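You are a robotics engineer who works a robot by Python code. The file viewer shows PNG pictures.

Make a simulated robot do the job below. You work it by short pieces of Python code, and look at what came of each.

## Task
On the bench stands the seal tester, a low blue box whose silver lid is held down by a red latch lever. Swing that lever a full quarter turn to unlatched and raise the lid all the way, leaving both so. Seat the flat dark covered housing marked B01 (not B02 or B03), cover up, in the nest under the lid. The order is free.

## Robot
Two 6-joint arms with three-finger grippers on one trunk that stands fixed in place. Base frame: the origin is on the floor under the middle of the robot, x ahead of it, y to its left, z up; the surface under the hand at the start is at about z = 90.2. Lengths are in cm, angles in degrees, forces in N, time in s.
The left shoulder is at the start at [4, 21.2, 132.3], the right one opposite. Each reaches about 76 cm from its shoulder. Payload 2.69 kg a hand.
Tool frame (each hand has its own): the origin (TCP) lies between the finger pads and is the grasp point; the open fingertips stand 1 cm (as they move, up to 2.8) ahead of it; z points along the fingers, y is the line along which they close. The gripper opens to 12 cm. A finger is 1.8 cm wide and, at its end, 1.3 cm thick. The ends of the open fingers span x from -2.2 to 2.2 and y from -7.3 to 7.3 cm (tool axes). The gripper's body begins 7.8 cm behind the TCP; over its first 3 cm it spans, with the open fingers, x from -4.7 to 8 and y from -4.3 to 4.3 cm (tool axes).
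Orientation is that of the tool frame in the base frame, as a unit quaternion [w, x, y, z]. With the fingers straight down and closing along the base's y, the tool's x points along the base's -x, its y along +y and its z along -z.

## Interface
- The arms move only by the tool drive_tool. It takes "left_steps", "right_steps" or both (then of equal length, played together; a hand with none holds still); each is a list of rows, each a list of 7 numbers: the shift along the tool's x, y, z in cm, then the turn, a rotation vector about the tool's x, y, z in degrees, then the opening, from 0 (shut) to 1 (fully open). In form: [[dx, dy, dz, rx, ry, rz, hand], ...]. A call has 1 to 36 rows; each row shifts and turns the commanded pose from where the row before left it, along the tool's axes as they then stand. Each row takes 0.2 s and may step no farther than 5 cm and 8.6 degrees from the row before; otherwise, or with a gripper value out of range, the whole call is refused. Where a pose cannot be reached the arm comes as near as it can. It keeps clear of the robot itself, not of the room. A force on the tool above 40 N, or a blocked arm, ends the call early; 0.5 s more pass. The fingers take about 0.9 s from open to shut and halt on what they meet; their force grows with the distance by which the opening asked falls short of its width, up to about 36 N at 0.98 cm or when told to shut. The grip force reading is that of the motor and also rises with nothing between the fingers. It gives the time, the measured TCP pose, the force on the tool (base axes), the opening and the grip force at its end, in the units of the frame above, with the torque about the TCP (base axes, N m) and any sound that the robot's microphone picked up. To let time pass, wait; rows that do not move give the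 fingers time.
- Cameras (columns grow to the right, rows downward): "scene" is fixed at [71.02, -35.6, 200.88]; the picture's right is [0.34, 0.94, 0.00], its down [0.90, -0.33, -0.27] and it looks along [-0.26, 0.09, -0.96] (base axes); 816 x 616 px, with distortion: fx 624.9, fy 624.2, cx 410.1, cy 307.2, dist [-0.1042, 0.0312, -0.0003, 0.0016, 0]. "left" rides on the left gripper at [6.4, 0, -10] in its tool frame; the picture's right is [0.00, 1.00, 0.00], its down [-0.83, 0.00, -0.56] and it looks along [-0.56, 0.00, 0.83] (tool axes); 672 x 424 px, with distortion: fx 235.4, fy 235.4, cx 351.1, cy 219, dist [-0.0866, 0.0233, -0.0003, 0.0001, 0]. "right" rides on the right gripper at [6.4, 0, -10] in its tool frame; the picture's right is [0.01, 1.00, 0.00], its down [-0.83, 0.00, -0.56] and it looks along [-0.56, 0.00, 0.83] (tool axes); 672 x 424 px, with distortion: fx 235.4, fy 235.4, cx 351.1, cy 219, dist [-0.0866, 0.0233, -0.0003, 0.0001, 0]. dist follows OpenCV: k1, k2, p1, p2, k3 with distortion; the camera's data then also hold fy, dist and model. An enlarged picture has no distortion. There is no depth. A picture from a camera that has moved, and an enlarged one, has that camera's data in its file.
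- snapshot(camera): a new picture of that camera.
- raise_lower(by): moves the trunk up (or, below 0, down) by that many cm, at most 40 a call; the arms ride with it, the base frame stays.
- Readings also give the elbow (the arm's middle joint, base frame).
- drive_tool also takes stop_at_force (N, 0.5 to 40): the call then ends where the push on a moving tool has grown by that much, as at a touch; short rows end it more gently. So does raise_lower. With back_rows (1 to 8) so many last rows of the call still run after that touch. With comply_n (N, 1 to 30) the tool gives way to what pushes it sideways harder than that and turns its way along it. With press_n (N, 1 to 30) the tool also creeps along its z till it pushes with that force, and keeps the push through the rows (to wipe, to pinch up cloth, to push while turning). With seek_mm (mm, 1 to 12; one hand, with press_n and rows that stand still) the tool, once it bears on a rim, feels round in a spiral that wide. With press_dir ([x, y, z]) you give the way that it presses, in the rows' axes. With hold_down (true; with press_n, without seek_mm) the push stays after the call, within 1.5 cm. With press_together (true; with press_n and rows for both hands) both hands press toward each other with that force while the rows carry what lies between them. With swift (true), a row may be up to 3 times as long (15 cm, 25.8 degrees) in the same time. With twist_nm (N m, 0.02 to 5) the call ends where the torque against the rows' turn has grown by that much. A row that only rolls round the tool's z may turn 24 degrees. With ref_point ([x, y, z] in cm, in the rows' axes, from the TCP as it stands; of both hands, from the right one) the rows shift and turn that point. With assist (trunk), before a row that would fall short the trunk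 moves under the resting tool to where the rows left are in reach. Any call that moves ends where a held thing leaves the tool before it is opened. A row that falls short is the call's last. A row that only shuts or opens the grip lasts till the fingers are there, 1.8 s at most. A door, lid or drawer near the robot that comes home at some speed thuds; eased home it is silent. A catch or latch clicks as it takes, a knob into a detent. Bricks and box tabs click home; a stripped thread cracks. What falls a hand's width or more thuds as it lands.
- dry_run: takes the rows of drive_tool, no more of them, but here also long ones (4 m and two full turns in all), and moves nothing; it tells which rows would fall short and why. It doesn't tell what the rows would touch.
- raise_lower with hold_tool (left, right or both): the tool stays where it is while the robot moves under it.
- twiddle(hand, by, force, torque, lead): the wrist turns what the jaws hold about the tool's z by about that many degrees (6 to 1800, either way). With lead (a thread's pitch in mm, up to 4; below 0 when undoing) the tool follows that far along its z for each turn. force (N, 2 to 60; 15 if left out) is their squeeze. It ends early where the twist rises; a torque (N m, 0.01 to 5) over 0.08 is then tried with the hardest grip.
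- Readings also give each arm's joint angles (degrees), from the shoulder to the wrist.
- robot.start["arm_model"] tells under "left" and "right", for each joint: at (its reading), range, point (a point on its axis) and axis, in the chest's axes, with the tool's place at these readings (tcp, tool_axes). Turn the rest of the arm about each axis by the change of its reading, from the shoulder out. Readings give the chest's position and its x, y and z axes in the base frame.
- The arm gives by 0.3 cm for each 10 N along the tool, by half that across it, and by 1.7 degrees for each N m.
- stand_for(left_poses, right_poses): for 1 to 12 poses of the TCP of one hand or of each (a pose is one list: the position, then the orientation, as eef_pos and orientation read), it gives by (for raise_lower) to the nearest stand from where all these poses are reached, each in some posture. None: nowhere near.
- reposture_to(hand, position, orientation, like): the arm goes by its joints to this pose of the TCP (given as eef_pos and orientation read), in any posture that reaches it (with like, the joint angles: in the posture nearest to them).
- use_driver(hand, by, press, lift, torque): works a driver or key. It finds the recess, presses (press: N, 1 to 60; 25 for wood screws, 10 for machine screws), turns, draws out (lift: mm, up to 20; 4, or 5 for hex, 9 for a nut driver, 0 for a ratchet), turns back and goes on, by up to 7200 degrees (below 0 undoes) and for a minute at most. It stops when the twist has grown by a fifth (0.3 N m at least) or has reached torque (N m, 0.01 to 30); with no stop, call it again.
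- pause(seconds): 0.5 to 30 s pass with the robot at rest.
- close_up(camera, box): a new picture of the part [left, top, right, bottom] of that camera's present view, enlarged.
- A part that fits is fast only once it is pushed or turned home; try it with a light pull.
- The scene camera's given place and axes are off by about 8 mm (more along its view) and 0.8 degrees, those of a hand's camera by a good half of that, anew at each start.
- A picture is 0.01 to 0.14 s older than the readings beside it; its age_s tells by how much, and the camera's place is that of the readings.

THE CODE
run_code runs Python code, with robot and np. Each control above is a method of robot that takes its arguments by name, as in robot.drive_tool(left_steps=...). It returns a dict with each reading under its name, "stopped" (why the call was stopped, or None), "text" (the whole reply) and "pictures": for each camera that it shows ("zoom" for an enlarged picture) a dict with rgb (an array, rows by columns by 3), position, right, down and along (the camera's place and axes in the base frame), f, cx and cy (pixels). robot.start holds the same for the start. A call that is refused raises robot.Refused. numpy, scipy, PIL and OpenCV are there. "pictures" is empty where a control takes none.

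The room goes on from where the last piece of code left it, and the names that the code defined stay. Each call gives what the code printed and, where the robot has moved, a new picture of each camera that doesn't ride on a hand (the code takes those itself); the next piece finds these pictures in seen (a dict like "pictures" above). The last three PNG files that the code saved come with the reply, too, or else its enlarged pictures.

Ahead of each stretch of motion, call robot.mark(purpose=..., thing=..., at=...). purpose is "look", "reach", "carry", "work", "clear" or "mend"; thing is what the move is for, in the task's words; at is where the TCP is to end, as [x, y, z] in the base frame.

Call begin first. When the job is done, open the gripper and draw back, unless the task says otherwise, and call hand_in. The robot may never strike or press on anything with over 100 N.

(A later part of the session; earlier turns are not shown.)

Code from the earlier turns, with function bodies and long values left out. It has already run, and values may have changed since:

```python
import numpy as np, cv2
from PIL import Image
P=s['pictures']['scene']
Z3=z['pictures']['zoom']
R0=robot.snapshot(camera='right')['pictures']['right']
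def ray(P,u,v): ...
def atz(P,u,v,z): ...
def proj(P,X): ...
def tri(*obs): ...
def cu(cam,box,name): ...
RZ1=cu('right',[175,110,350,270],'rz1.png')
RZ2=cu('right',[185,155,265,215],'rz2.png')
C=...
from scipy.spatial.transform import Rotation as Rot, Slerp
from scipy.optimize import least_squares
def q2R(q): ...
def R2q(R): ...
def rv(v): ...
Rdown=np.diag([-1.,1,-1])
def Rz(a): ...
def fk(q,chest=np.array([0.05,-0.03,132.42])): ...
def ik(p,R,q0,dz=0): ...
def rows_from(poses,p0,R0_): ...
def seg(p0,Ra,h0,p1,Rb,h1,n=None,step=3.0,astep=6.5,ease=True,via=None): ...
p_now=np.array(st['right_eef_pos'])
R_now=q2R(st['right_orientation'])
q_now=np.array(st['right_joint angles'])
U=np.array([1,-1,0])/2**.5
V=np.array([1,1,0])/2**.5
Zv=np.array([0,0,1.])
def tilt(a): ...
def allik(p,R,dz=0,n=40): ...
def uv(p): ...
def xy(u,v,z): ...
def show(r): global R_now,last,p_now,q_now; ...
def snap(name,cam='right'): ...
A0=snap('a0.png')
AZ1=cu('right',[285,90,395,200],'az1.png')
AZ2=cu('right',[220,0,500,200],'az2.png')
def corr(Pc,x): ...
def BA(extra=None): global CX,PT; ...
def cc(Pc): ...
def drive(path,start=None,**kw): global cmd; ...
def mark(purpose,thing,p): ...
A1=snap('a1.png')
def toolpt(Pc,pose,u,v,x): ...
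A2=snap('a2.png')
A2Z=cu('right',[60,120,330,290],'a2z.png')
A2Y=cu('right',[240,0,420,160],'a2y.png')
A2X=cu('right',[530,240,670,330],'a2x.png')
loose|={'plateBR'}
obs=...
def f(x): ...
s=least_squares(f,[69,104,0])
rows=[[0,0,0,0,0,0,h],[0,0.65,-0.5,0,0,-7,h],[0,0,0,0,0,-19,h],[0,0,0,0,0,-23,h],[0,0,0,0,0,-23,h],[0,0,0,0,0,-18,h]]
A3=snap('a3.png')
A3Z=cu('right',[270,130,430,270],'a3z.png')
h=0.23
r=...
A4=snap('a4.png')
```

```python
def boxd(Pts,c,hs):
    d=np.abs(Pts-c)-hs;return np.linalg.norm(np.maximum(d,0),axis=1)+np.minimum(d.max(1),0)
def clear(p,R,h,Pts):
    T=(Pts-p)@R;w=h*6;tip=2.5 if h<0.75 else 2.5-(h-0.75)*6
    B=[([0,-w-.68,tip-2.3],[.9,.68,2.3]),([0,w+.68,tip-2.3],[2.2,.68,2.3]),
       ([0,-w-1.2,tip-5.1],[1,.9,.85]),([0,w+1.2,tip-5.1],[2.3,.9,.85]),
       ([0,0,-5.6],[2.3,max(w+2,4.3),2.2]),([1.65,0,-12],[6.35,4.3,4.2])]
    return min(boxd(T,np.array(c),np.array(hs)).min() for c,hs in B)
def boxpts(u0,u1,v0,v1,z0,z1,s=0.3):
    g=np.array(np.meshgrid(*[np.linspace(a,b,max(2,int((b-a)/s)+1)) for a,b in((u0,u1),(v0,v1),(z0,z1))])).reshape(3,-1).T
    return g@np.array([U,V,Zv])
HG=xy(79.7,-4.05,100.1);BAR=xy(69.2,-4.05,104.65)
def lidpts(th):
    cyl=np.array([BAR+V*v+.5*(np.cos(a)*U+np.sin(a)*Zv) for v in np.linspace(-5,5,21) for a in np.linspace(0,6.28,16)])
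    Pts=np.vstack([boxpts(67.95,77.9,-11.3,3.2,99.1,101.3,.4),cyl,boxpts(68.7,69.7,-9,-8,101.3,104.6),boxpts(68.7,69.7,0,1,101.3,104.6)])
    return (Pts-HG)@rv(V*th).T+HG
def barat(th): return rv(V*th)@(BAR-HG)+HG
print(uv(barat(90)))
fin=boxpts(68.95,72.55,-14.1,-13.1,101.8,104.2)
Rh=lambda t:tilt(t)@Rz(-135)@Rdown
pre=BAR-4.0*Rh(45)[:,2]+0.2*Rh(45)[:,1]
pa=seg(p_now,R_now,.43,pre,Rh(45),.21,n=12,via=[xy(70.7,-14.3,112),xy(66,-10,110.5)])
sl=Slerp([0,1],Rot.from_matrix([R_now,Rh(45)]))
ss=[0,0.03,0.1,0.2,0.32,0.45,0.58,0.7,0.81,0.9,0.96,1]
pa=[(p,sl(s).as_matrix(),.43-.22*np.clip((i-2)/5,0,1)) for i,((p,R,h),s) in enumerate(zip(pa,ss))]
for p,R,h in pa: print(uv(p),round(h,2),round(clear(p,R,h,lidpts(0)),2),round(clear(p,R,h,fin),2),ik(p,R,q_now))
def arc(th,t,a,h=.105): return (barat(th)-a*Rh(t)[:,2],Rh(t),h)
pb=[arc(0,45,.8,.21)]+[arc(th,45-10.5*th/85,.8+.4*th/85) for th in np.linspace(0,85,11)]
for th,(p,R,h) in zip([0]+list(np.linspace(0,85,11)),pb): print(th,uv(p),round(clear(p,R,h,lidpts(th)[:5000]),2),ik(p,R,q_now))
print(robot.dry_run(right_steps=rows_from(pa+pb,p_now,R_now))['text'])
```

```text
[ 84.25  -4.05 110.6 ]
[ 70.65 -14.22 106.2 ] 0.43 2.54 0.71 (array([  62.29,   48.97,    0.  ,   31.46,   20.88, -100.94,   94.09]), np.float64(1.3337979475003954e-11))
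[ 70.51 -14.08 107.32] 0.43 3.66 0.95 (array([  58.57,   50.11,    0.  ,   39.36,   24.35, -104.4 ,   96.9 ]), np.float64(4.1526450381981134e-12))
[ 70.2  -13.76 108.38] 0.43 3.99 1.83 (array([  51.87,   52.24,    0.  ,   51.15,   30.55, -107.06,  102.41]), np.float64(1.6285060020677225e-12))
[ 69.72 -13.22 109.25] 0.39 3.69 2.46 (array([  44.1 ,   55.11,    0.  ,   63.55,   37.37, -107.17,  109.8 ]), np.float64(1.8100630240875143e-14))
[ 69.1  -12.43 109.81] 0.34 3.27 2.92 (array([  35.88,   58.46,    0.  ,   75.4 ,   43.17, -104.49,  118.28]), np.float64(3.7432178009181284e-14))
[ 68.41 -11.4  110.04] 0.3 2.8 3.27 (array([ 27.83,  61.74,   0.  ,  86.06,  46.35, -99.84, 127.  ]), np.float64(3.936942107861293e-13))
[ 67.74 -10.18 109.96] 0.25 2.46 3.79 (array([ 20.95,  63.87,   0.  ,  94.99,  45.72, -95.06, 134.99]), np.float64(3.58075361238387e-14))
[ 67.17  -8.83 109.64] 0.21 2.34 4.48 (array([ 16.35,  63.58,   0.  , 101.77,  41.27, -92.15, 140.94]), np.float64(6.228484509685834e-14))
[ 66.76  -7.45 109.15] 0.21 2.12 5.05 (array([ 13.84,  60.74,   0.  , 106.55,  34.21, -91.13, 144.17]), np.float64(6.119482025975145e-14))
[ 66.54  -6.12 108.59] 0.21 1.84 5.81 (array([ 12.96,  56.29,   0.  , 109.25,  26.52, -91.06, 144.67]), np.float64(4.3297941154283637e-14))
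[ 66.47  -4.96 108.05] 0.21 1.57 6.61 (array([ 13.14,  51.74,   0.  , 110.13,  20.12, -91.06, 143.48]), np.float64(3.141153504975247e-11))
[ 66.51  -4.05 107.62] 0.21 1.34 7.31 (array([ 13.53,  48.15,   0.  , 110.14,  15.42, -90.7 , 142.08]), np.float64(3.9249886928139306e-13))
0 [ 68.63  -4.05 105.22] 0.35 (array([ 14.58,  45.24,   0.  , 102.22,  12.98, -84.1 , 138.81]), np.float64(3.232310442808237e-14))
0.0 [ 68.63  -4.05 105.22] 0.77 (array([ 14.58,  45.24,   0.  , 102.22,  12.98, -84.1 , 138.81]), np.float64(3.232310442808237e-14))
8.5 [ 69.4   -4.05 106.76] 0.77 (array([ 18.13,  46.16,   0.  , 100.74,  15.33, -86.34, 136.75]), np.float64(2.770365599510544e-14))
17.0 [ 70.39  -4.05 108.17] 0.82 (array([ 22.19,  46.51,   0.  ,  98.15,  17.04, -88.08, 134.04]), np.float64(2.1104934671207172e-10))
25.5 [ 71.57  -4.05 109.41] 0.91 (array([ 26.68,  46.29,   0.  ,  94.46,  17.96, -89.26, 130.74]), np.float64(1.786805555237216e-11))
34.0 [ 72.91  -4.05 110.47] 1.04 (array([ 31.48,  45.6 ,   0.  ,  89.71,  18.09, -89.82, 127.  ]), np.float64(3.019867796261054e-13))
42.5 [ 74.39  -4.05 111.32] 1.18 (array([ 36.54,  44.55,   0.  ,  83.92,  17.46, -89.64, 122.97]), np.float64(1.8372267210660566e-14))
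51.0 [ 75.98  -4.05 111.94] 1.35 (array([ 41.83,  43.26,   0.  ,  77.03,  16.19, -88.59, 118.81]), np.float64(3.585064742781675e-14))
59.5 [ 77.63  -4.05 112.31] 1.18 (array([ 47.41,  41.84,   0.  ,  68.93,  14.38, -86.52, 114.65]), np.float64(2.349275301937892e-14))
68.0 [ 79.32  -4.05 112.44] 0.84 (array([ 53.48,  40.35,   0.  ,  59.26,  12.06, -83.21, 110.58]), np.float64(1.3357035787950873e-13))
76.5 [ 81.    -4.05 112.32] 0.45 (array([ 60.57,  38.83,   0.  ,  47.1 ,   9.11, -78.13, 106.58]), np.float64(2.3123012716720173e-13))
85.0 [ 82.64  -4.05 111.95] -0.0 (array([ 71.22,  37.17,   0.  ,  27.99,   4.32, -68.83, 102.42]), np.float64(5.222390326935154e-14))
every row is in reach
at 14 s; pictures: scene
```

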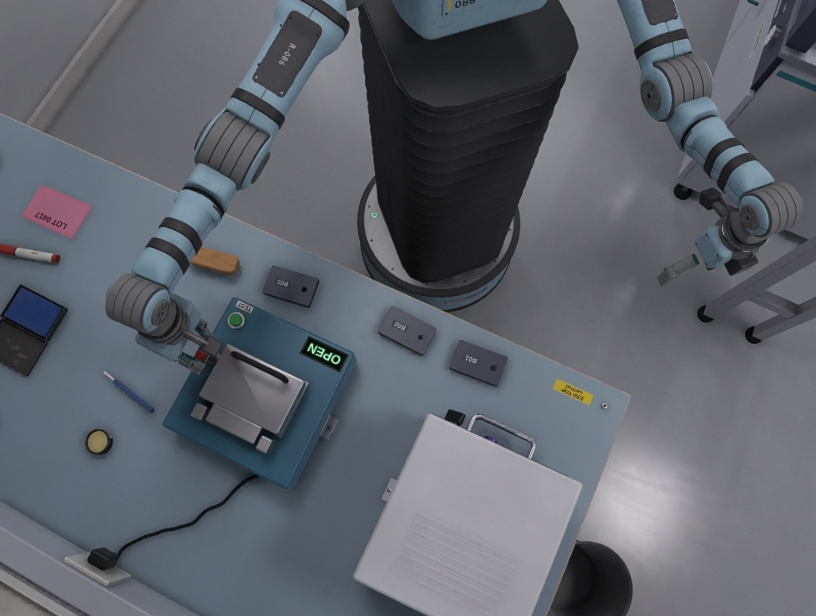

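```python
mark('reach','handle of the silver lid',pre)
r=drive([(p_now,R_now,.43)]+pa)
A5=snap('a5.png');A5['cam']='right';poseA5=(p_now.copy(),R_now.copy())
A5Z=cu('right',[220,60,480,280],'a5z.png');A5Z['cam']='right'
S5=cu('scene',[170,320,320,460],'s5.png');S5['cam']='scene'
```

```text
stopped: None | t 18.3 | uvz [ 66.62  -4.16 107.47] | z-axis [ 0.7  -0.   -0.71] y-axis [ 0.71 -0.01  0.7 ] | F [ 0.57 -0.99  0.3 ] M [0.04 0.01 0.  ] | open 2.53 0.1 | q [ 13.8  48.2   0.  109.8  15.8 -90.9 142.3] chest 132.36
["right joints allow a turn about the tool's z of: [30.0, -310.0]"]
err [ 0.1  -0.11 -0.15] [ 0.47  0.13 -0.31]
at 18 s; pictures: scene, a5.png, a5z.png, s5.png
```

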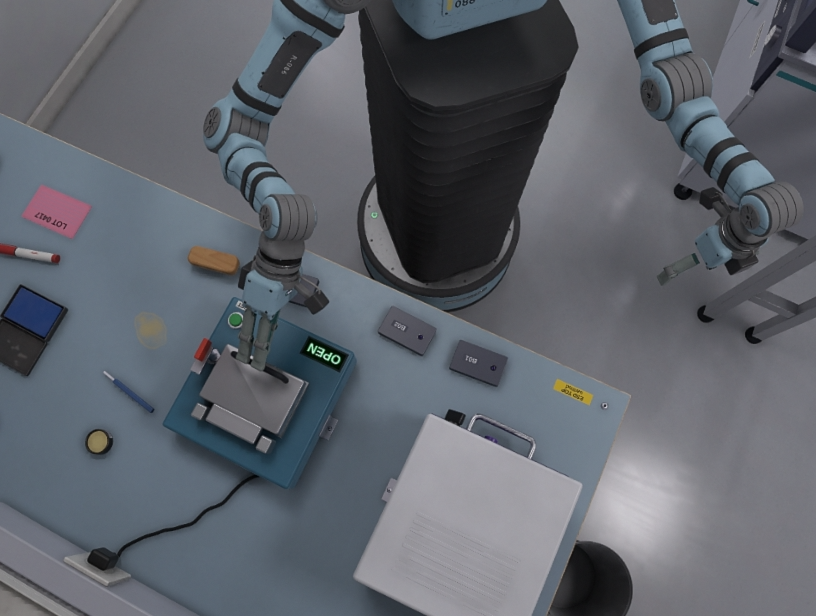

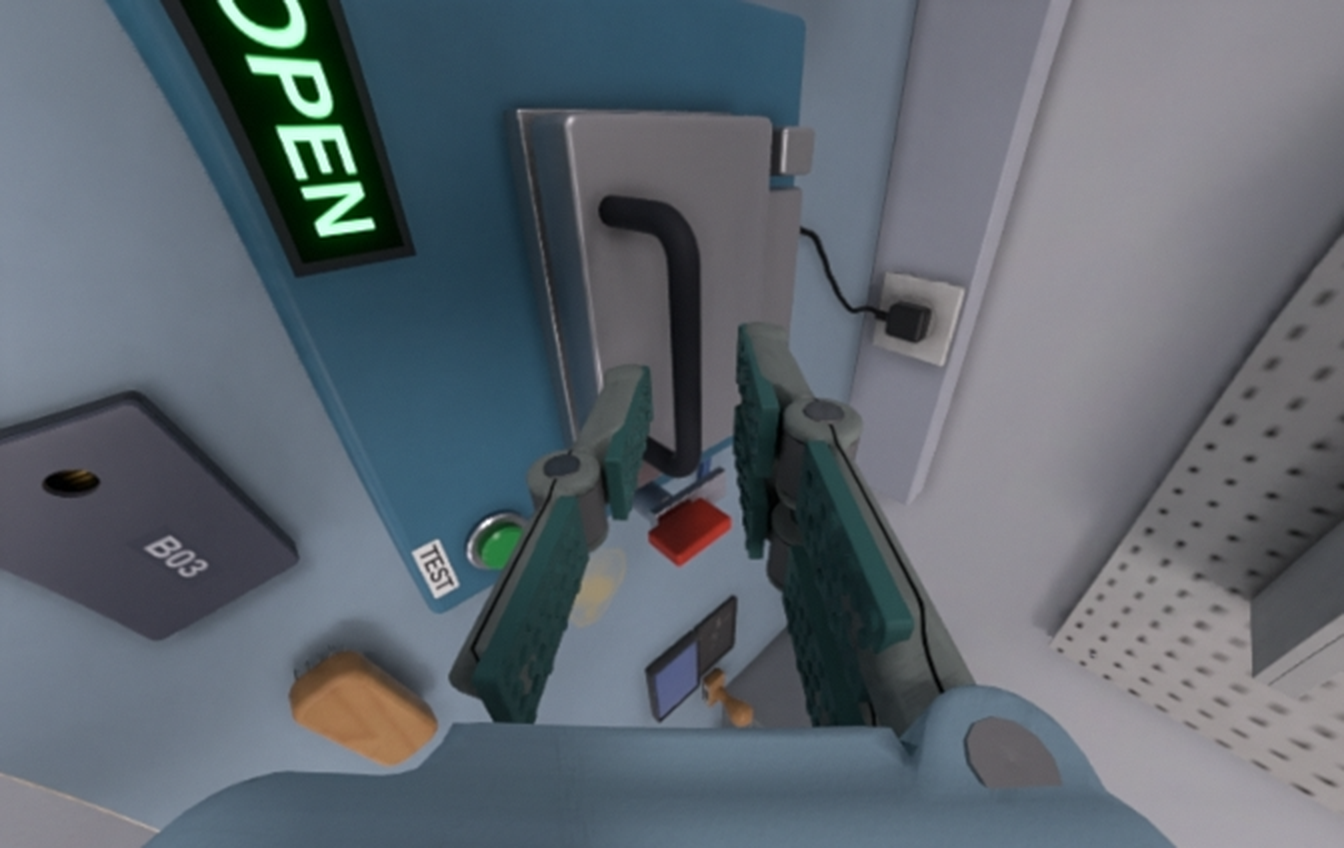

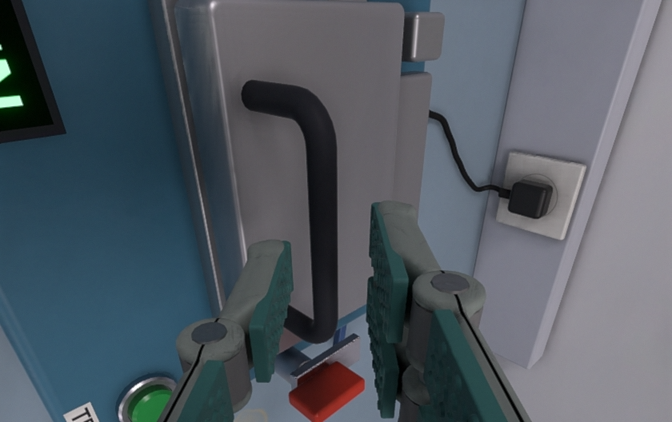

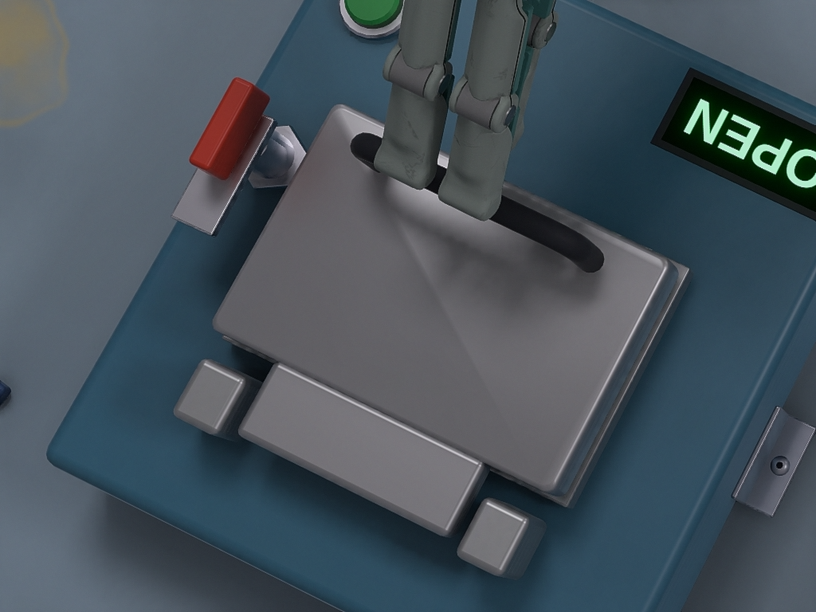

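```python
C['d1'].append((A5,148,138.3));C['d4'].append((A5Z,66,133));C['postL'].append((A5Z,252,94));C['plateFL'].append((A5,259,55.3))
C['B03hole'].append((A5,35.7,241));C['t2'].append((A5Z,64,415));C['t3'].append((A5Z,89,402));C['t1'].append((A5,217.5,299.3))
C['hingeL']=[(Z3,493,536),(A5Z,430,37)]
C['stain']=[(P,150.5,330.5),(R0,168.5,110),(A0,345,229.5),(A2,484,173.5),(A3,324.5,247.5)];loose.add('stain');KZ={'stain':90.2}
BA()
for k in PT: print(k,uv(PT[k]))
obs+=[(A5Z,322,170),(A5Z,325,290)]
s=least_squares(f,[69,104,0]);print('bar',s.x,np.degrees(s.x[2]),s.fun)
def atv(Pc,u,v,vv):
    o,d=ray(cc(Pc),u,v);return o+d*(vv-o@V)/(d@V)
def atu(Pc,u,v,uu):
    o,d=ray(cc(Pc),u,v);return o+d*(uu-o@U)/(d@U)
for n,a in dict(thumbtip=(289,243,.9),thumbback=(248,245,.9),f1=(373,205,2.2),fback=(417,207,2.2)).items(): print(n,toolpt(A5Z,poseA5,*a))
A5Y=cu('right',[240,40,420,130],'a5y.png');A5Y['cam']='right'
```

```text
cams [[ 0.43  0.49 -0.13  0.11  0.06  0.05]
 [ 0.36 -0.15 -0.48  0.32 -0.25  0.01]
 [ 0.05  0.23  0.25 -0.13  0.14 -0.16]] rms 0.6906770032676843 2.6401998153070383
B01lens [51.05 30.47 91.66]
B02lens [51.45 16.41 91.79]
B03hole [52.39 -6.69 91.8 ]
green [ 63.51 -13.06  98.27]
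finTopOuter [ 70.86 -15.34 103.91]
finTopInner [ 70.81 -11.86 103.98]
barFI [ 69.97  -9.86 101.59]
barFO [ 69.97 -14.65 101.67]
d1 [60.59 -0.44 97.45]
d2 [60.65  7.2  97.63]
d3 [63.89  7.32 97.46]
d4 [63.92 -0.45 97.47]
plateFL [67.9   3.51 98.36]
pen [ 83.93 -21.27  90.46]
lidFR [ 68.26 -11.07 100.71]
handleL [ 69.27   0.63 103.71]
boltUV [77.81 22.87 90.88]
boxBR [ 84.69 -15.78  96.87]
boxBL [84.71  7.83 96.86]
barBI [ 71.68  -9.84 101.59]
barBO [ 71.74 -14.76 101.47]
hexF [ 69.46 -13.65  97.61]
hexB [ 72.26 -13.65  97.62]
t1 [ 60.21 -14.49  97.45]
t2 [ 60.23 -11.53  97.4 ]
t3 [ 61.33 -11.56  97.36]
t4 [ 61.34 -14.52  97.39]
hingeR [ 79.88  -9.94 100.83]
lot1 [ 55.16 -66.68  90.66]
lot2 [ 54.54 -54.35  90.35]
lot3 [ 62.34 -53.59  90.63]
lot4 [ 62.96 -65.73  90.95]
postR [ 69.33  -8.45 101.12]
postL [ 69.32   0.57 101.03]
plateBR [ 77.88 -11.48  98.55]
hingeL [ 79.88   2.06 100.8 ]
stain [ 71.4  -29.65  90.09]
bar [ 69.28 104.48  -0.  ] -0.26694689837670915 [ 0.11 -0.07  0.03 -0.08  0.02 -0.1   0.02  0.01 -0.02 -0.01  0.06  0.04]
thumbtip [ 0.9  -1.21  2.37]
thumbback [ 0.9  -2.5   2.21]
f1 [2.2  1.42 2.29]
fback [2.2  2.73 2.13]
at 18 s; pictures: a5y.png
```

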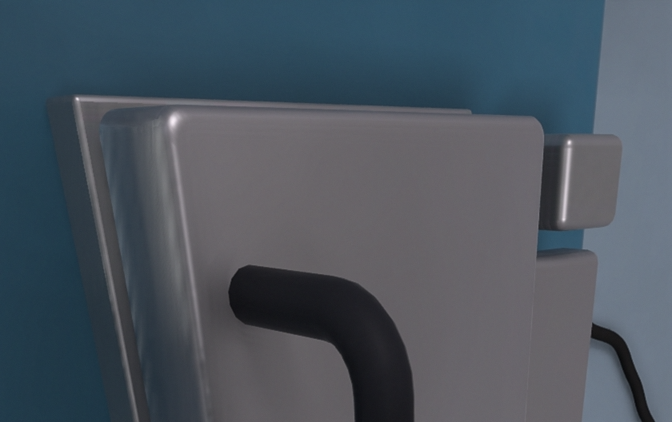

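```python
HG=xy(79.78,-3.95,99.7);BAR=xy(69.2,-3.95,104.42)
g=arc(0,45,.8,.16)
mark('reach','handle of the silver lid',g[0])
r=drive(seg(p_now,R_now,.21,*g,n=4)+[arc(0,45,.8,.105)])
A6=snap('a6.png');A6['cam']='right'
if r['stopped'] is None and np.linalg.norm(r['right_ft_force'])<8:
    pb=[arc(th,45-10.5*th/85,.8+.4*th/85) for th in [2,6,12,18,24,30,36,42,48,54,58,60]]
    mark('work','silver lid',pb[-1][0])
    r=drive(pb,start=cmd[:2],stop_at_force=15)
    A7=snap('a7.png');A7['cam']='right';poseA7=(p_now.copy(),R_now.copy())
    A7Z=cu('right',[200,40,460,280],'a7z.png');A7Z['cam']='right'
```

```text
stopped: None | t 19.9 | uvz [ 68.54  -3.84 104.85] | z-axis [ 0.71 -0.01 -0.7 ] y-axis [0.7  0.01 0.71] | F [ 0.42  0.42 -0.7 ] M [ 0.01 -0.01 -0.01] | open 1.22 0.0 | q [ 15.   44.    0.  102.   11.3 -84.4 137.9] chest 132.36
["right joints allow a turn about the tool's z of: [30.0, -310.0]"]
err [-0.09  0.11 -0.14] [-0.7   0.29 -0.05]
stopped: None | t 25.4 | uvz [ 77.89  -3.83 112.09] | z-axis [ 0.61  0.   -0.79] y-axis [0.79 0.01 0.61] | F [-2.05 -0.21 -2.5 ] M [ 0.02  0.01 -0.04] | open 1.3 1.6 | q [ 48.   41.2   0.   68.1  13.5 -85.8 114.1] chest 132.36
["right joints allow a turn about the tool's z of: [50.0, -280.0]"]
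err [-0.02  0.12  0.01] [-0.3  -0.1   0.33]
at 25 s; pictures: scene, a6.png, a7.png, a7z.png
```

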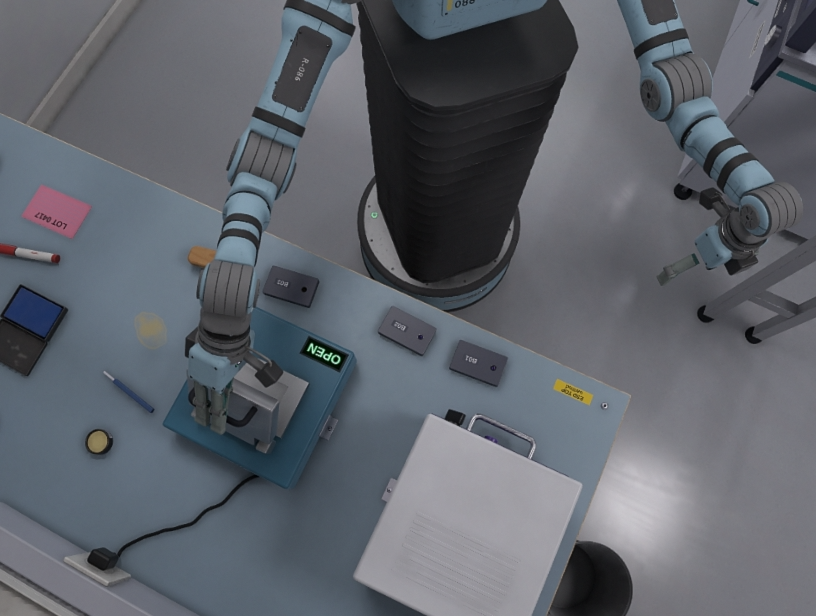

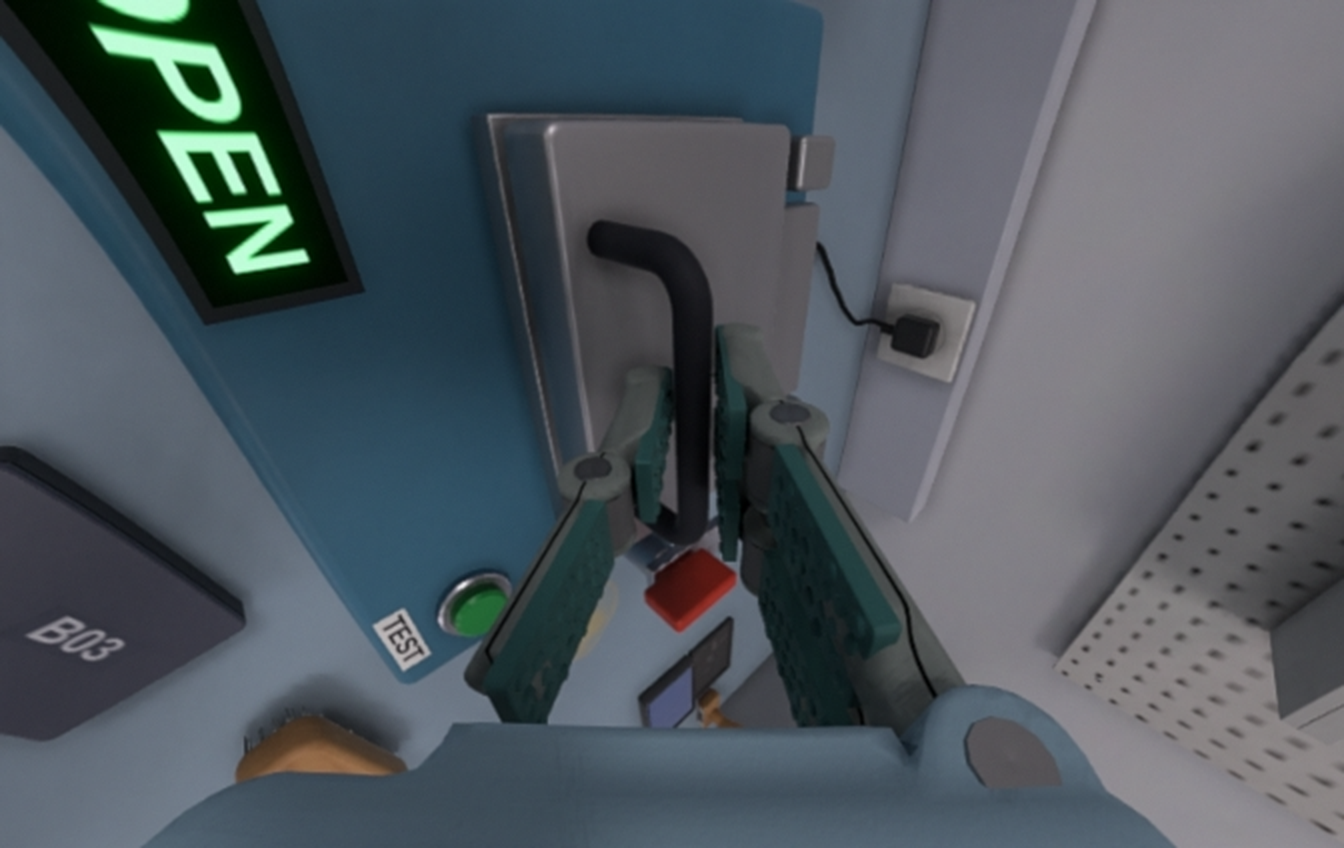

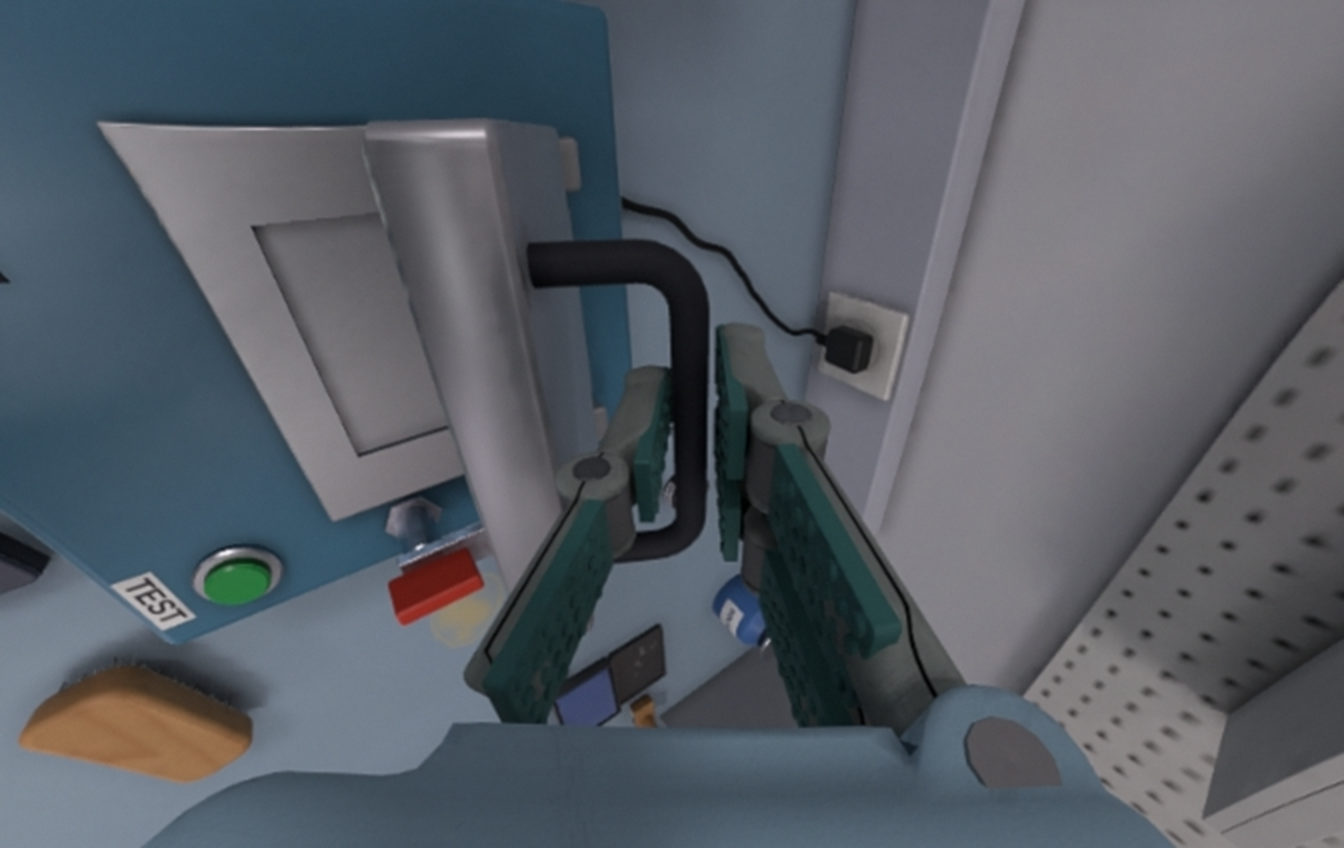

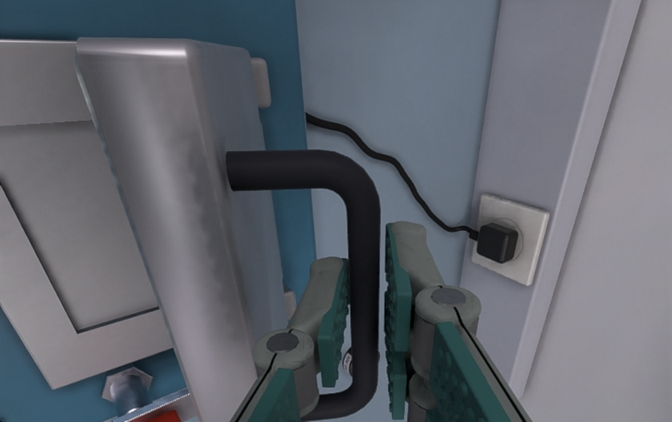

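```python
def fmean(n=12):
    F=[];M=[]
    for i in range(n):
        s=robot.snapshot(camera='right')
        if 'right_ft_force' not in s: print(s.keys());return
        F.append(s['right_ft_force']);M.append(s['right_moment'])
    print('F',uv(np.mean(F,0)),np.std(F,0),'M',uv(np.mean(M,0)),s['clock'])
fmean()
A6['cam']='right'
for n,a,b,vv in [('post',(A5Y,245,294),(A7Z,233,171),0.57),('corner',(A5Y,174,119),(A7Z,185,52),3.0),('lowcorner',(A5Y,101,122),(A7Z,78,50),3.0)]:
    pa_,pb_=uv(atv(*a,vv)),uv(atv(*b,vv));h_=np.array([79.88,99.76])
    da,db=pa_[[0,2]]-h_,pb_[[0,2]]-h_
    print(n,pa_,pb_,np.linalg.norm(da),np.linalg.norm(db),np.degrees(np.arctan2(db[1],-db[0])-np.arctan2(da[1],-da[0])))
for n,a in dict(pFL=(50,61.5),pFR=(167.5,260),nFL=(126,113),nFR=(179,228.3)).items(): print(n,uv(atz(cc(A7),*a,98.4)))
im=A7Z['rgb'].copy()
for th in (59,):
    for X in lidpts(th)[::1]:
        pass
    for vv in np.linspace(-4.5,4.5,10): cv2.circle(im,tuple(int(a) for a in proj(cc(A7Z),barat(th)+vv*V+0.1*U)),2,(255,0,0),-1)
    for vv in np.linspace(-11.3,3.2,20):
        for zz in (101,98.5):
            X=rv(V*th)@(xy(67.95,vv,zz)-HG)+HG;cv2.circle(im,tuple(int(a) for a in proj(cc(A7Z),X+0.1*U)),2,(0,255,0),-1)
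Image.fromarray(im).resize((1344,844)).save('ov.png')
```

```text
dict_keys(['stopped', 'text', 'taken', 'pictures'])
post [ 69.06   0.57 101.16] [ 75.33   0.57 110.  ] 10.905576139769298 11.199969039276986 58.69871618620813
corner [ 66.12   3.   104.45] [ 72.49   3.   118.07] 14.537233575292387 19.750136020794432 49.1996990631663
lowcorner [ 65.9    3.   103.06] [ 72.04   3.   118.19] 14.366084003839829 20.029120069119504 53.6997426146187
pFL [67.76  3.46 98.4 ]
pFR [ 67.81 -11.52  98.4 ]
nFL [69.78  0.72 98.4 ]
nFR [69.75 -8.8  98.4 ]
at 25 s; pictures: ov.png
```

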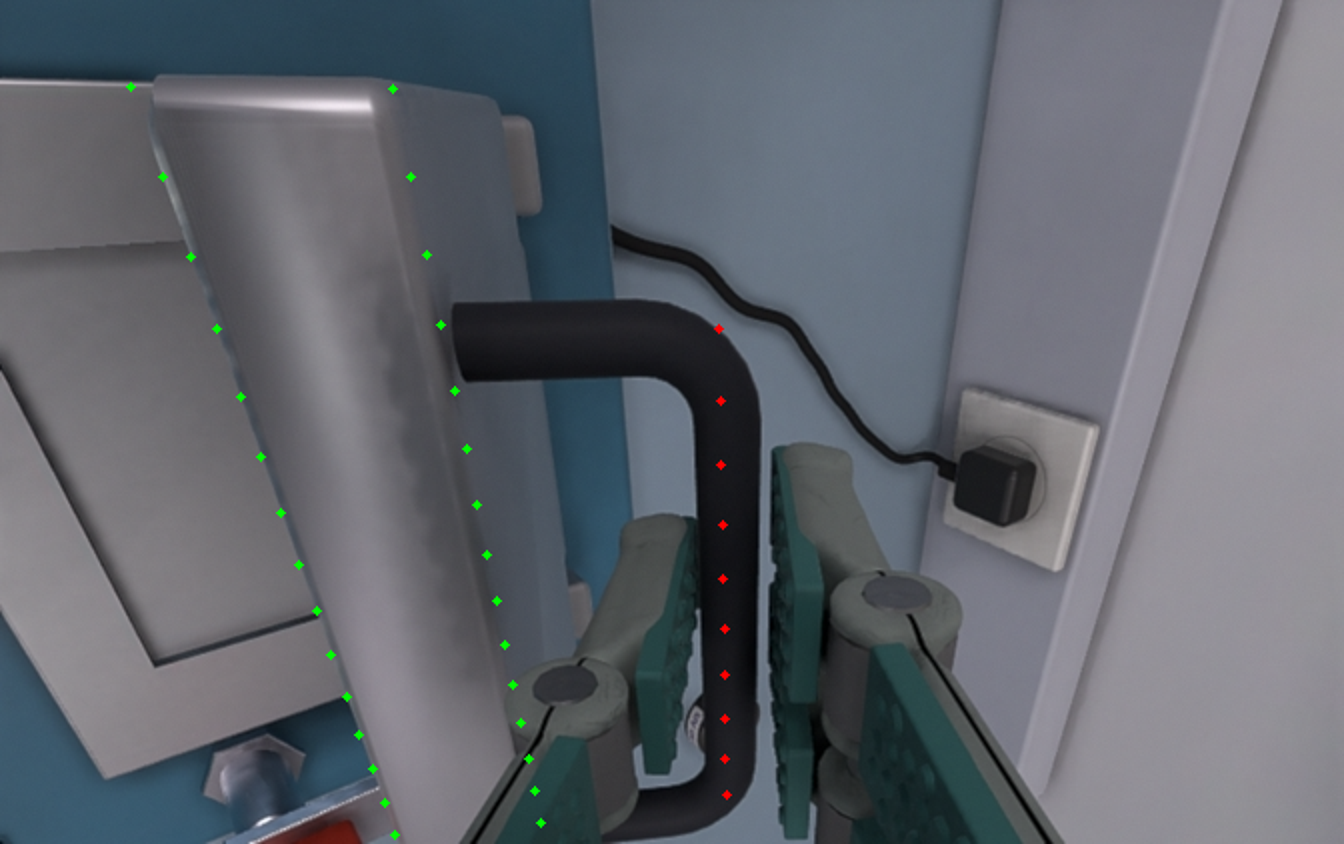

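```python
r=robot.pause(seconds=0.6);show(r)
def lidbody(th):
    Pts=boxpts(67.95,77.9,-11.2,3.3,98.55,100.95,.3);return (Pts-HG)@rv(V*th).T+HG
for th,a in [(80,1.3),(84,1.5),(88,1.7),(92,1.9),(95,2.1)]:
    for t in np.arange(26,46,.5):
        p,R,h=arc(th,t,a,.09);q,e=ik(p,R,q_now)
        if e<.01 and q[3]>24: print(th,a,t,q,round(clear(p,R,h,lidbody(th)),2));break
```

```text
stopped: None | t 26.0 | uvz [ 77.91  -3.83 112.1 ] | z-axis [ 0.62 -0.   -0.79] y-axis [0.79 0.   0.62] | F [-1.41  0.28 -1.9 ] M [ 0.03 -0.    0.01] | open 1.22 1.5 | q [ 47.9  41.2   0.   68.1  13.5 -85.7 114.1] chest 132.36
[]
80 1.3 32.0 [ 72.61  37.02   0.    27.03   4.15 -71.45 101.98] 0.6
84 1.5 33.5 [ 73.8   36.82   0.    24.     3.19 -67.91 101.81] 0.42
88 1.7 35.5 [ 72.95  36.81   0.    24.16   3.12 -65.41 102.2 ] 0.17
92 1.9 37.5 [ 71.94  36.78   0.    24.39   3.06 -62.87 102.67] -0.06
95 2.1 39.0 [ 70.78  36.8    0.    25.25   3.18 -61.32 103.16] -0.27
at 26 s; pictures: scene
```

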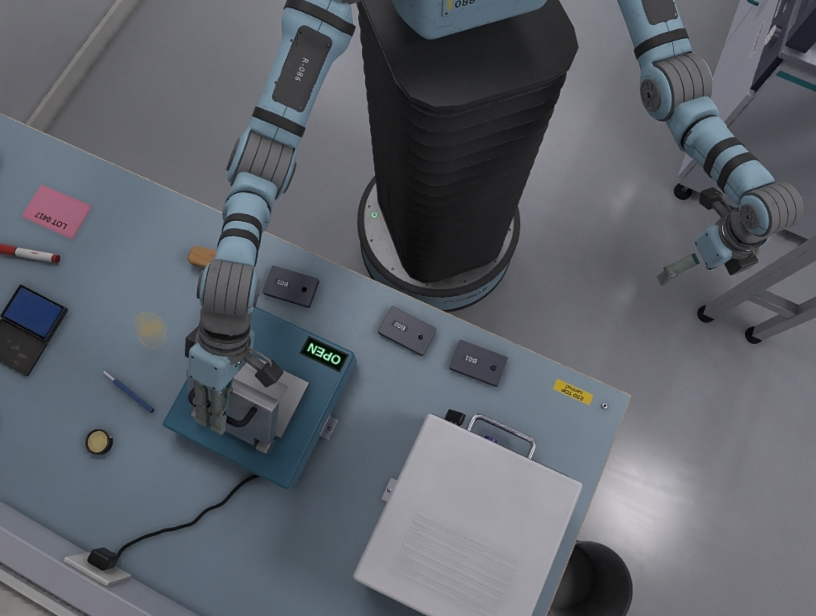

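```python
pb=[arc(th,np.interp(th,[60,75,88],[37.6,36,35.7]),np.interp(th,[60,88],[1.08,1.7])) for th in [63,68,73,78,82,85,87,88]]
print(robot.dry_run(right_steps=rows_from(pb,*cmd[:2]))['text'])
mark('work','silver lid',pb[-1][0])
r=drive(pb+[pb[-1]]*3,start=cmd[:2],stop_at_force=10)
A8=snap('a8.png');A8['cam']='right';poseA8=(p_now.copy(),R_now.copy())
A8Z=cu('right',[200,40,460,280],'a8z.png');A8Z['cam']='right'
def overlay(Z,th,name='ov.png'):
    im=cv2.resize(Z['rgb'],None,fx=2,fy=2,interpolation=cv2.INTER_CUBIC)
    for vv in np.linspace(-4.5,4.5,10): cv2.circle(im,tuple(int(2*a) for a in proj(cc(Z),barat(th)+vv*V+0.1*U)),3,(255,0,0),-1)
    for vv in np.linspace(-11.2,3.3,20):
        for zz in (101,98.5):
            X=rv(V*th)@(xy(67.95,vv,zz)-HG)+HG;cv2.circle(im,tuple(int(2*a) for a in proj(cc(Z),X+0.1*U)),3,(0,255,0),-1)
    Image.fromarray(im).save(name)
overlay(A8Z,87,'a8z.png')
S8=cu('scene',[150,340,320,490],'s8.png');S8['cam']='scene'
```

```text
every row is in reach
stopped: None | t 29.0 | uvz [ 82.89  -3.83 111.81] | z-axis [ 0.58 -0.   -0.81] y-axis [0.81 0.   0.58] | F [-2.97 -0.99 -2.3 ] M [ 0.04  0.25 -0.04] | open 1.29 2.1 | q [ 71.3  36.8   0.   27.6   3.6 -67.4 102.7] chest 132.36
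["right joints allow a turn about the tool's z of: [70.0, -270.0]"]
err [-0.24  0.12 -0.01] [-0.2   0.22  0.01]
at 29 s; pictures: scene, a8.png, a8z.png, s8.png
```

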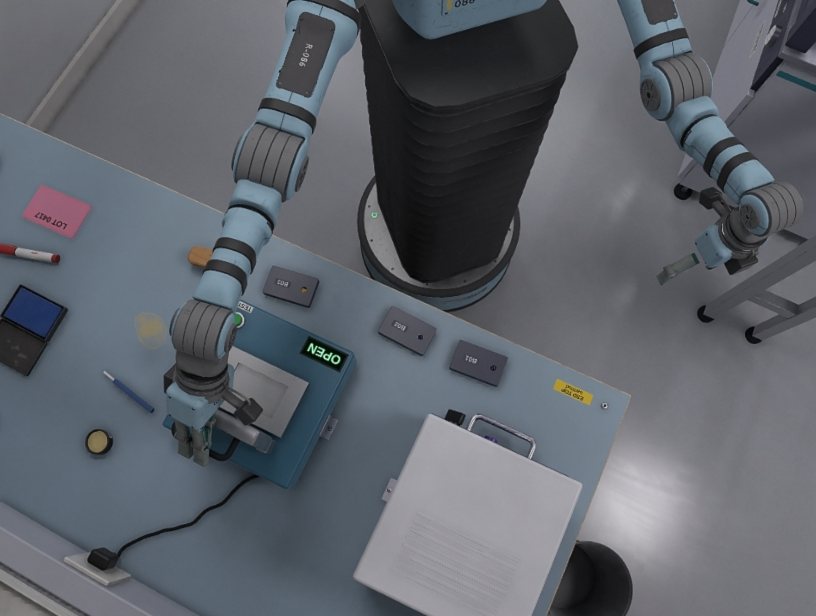

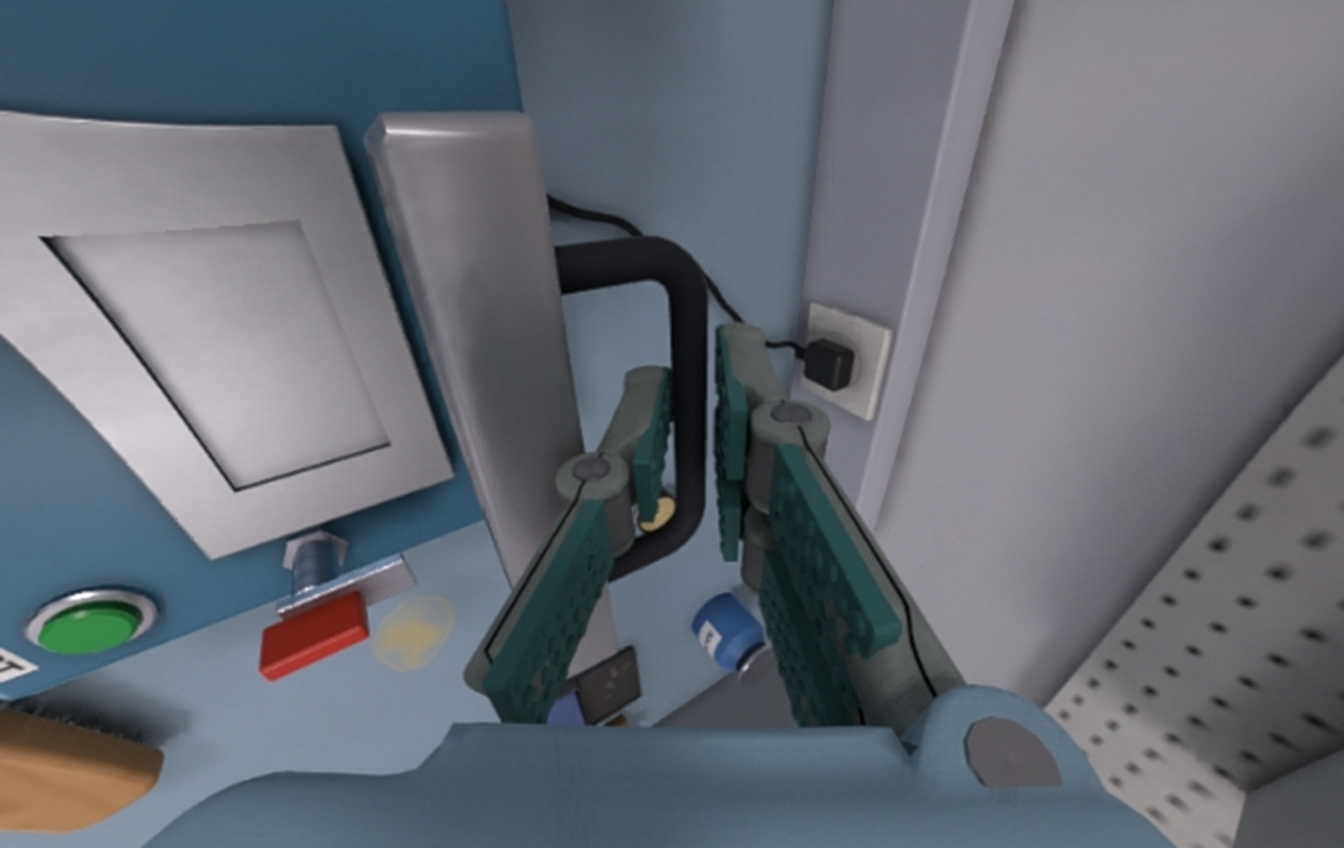

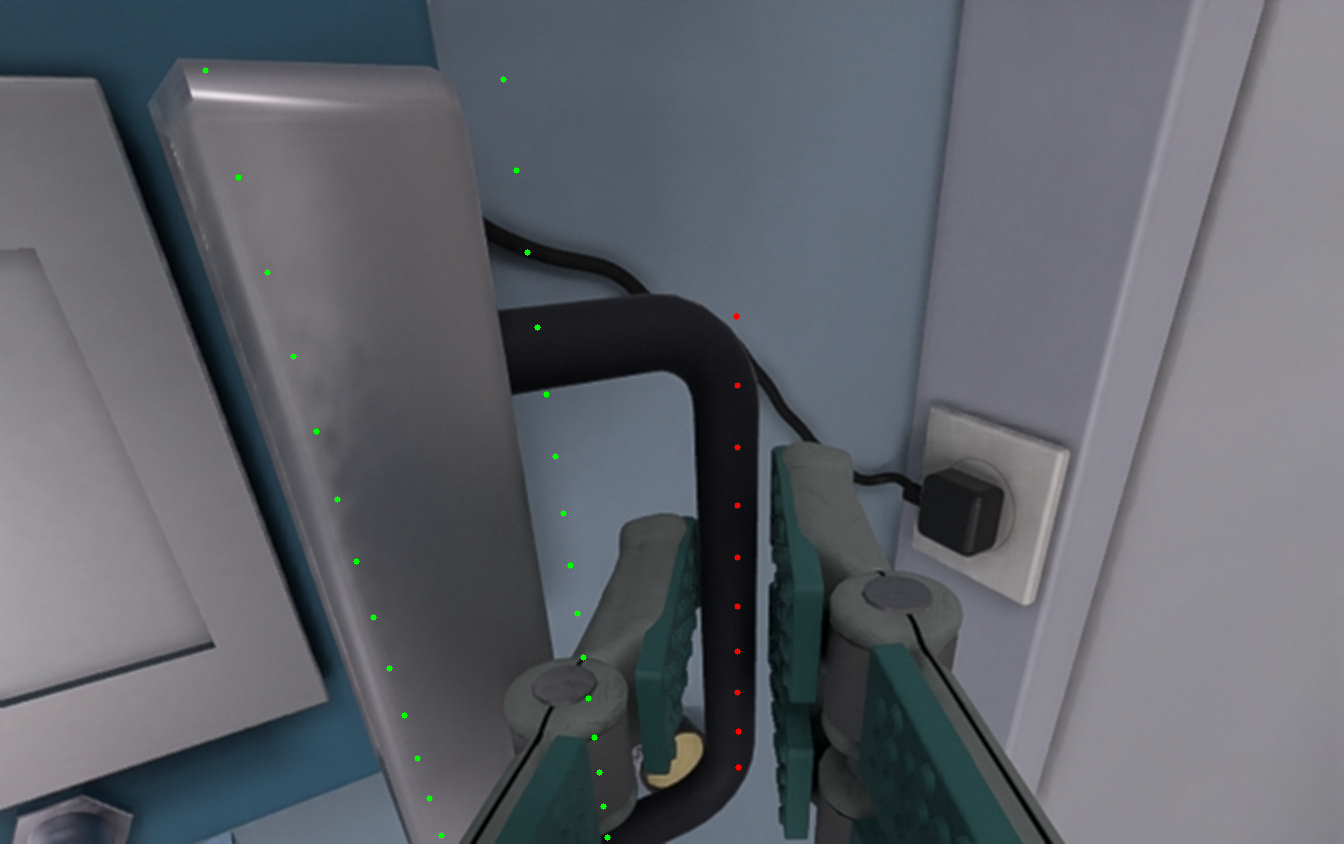

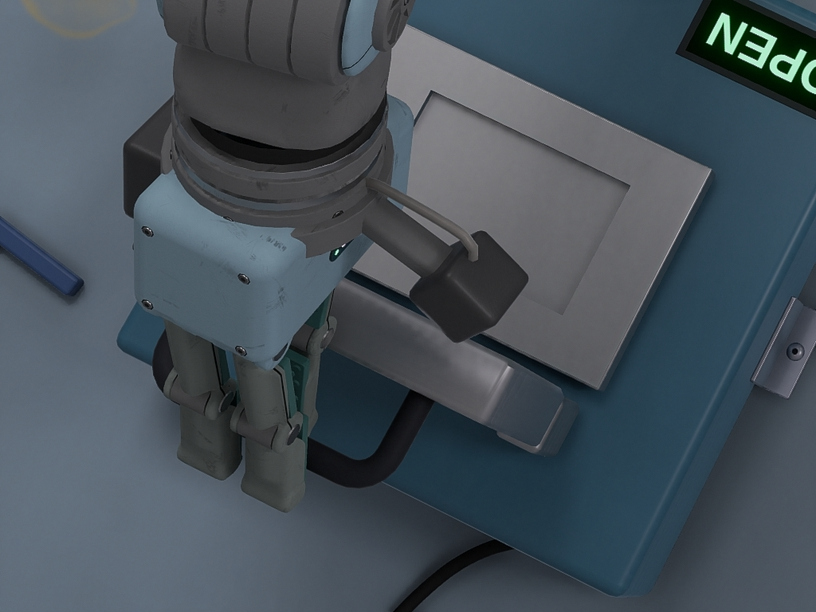

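```python
def linedist(Pc,u,v,X,a):
    o,d=ray(cc(Pc),u,v);n=np.cross(a,d);n/=np.linalg.norm(n);return (X-o)@n
BARc=xy(69.28,-3.95,104.48)
def fh(x):
    H=xy(x[0],-3.95,x[1]);res=[]
    for th,bo,po in [(x[2],[(A7Z,364,230),(A7Z,365,350)],[(A7Z,245,171),(A7Z,315,169.5)]),(x[3],[(A8Z,363,240),(A8Z,364.5,350),(S8,320,457)],[(A8Z,260,175),(A8Z,320,166.5),(S8,414,410),(S8,390,450)])]:
        Rl=rv(V*th);B=Rl@(BARc-H)+H
        res+=[linedist(*o,B,V) for o in bo]+[linedist(*o,B+x[4]*V,Rl@Zv) for o in po]
    res+=list((proj(cc(A7Z),rv(V*x[2])@(xy(69.3,-3.95+x[4],101.05)-H)+H)-[234,171])/40)
    res+=[(x[4]-4.52)/3]
    return res
s=least_squares(fh,[79.8,99.7,58,85,4.5]);print(s.x,s.fun)
for n,a in dict(nFL=(19.5,118.7),nFR=(117,245.7),nBR=(195.3,222.5),nBL=(149.3,110.8)).items(): print(n,uv(atz(cc(A8),*a,98.4)))
for n,a in dict(nFL=(630,185),nFR=(431,90),nBL=(562,313),pFL=(711,169),pBL=(599,390)).items(): print(n,uv(atz(cc(S8),*a,98.4)))
H=xy(s.x[0],-3.95,s.x[1]);B=rv(V*s.x[3])@(BARc-H)+H
print('bar in tool',(B-p_now)@R_now,uv(B))
E=rv(V*s.x[3])@(xy(68.05,-3.95,101.05)-H)+H;print('edge in tool',(E-p_now)@R_now, [linedist(A8Z,*o,E,V) for o in [(241,107),(274,315)]])
A8Y=cu('right',[270,150,400,300],'a8y.png');A8Y['cam']='right'
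A8X=cu('right',[0,50,260,300],'a8x.png');A8X['cam']='right'
r=robot.pause(seconds=1);show(r)
```

```text
[ 79.54 100.24  62.21  90.46   4.43] [ 0.01  0.01 -0.01  0.01 -0.02 -0.01  0.02 -0.04 -0.04  0.01  0.09  0.02
  0.01 -0.03]
nFL [69.54  0.75 98.4 ]
nFR [69.57 -8.77 98.4 ]
nBR [75.49 -8.8  98.4 ]
nBL [75.47  0.72 98.4 ]
nFL [69.89  0.72 98.4 ]
nFR [69.9 -8.8 98.4]
nBL [75.74  0.69 98.4 ]
pFL [67.86  3.47 98.4 ]
pBL [77.84  3.55 98.4 ]
bar in tool [-0.12  0.    1.66] [ 83.87  -3.95 110.46]
edge in tool [-0.12 -2.04 -1.36] [np.float64(-0.34107314049635357), np.float64(-0.3638394480873122)]
stopped: None | t 30.0 | uvz [ 82.9   -3.82 111.81] | z-axis [ 0.58 -0.   -0.81] y-axis [0.81 0.   0.58] | F [-3.18 -0.92 -1.9 ] M [ 0.05  0.22 -0.04] | open 1.29 2.2 | q [ 71.3  36.8   0.   27.6   3.6 -67.4 102.7] chest 132.36
[]
at 30 s; pictures: scene, a8y.png, a8x.png
```

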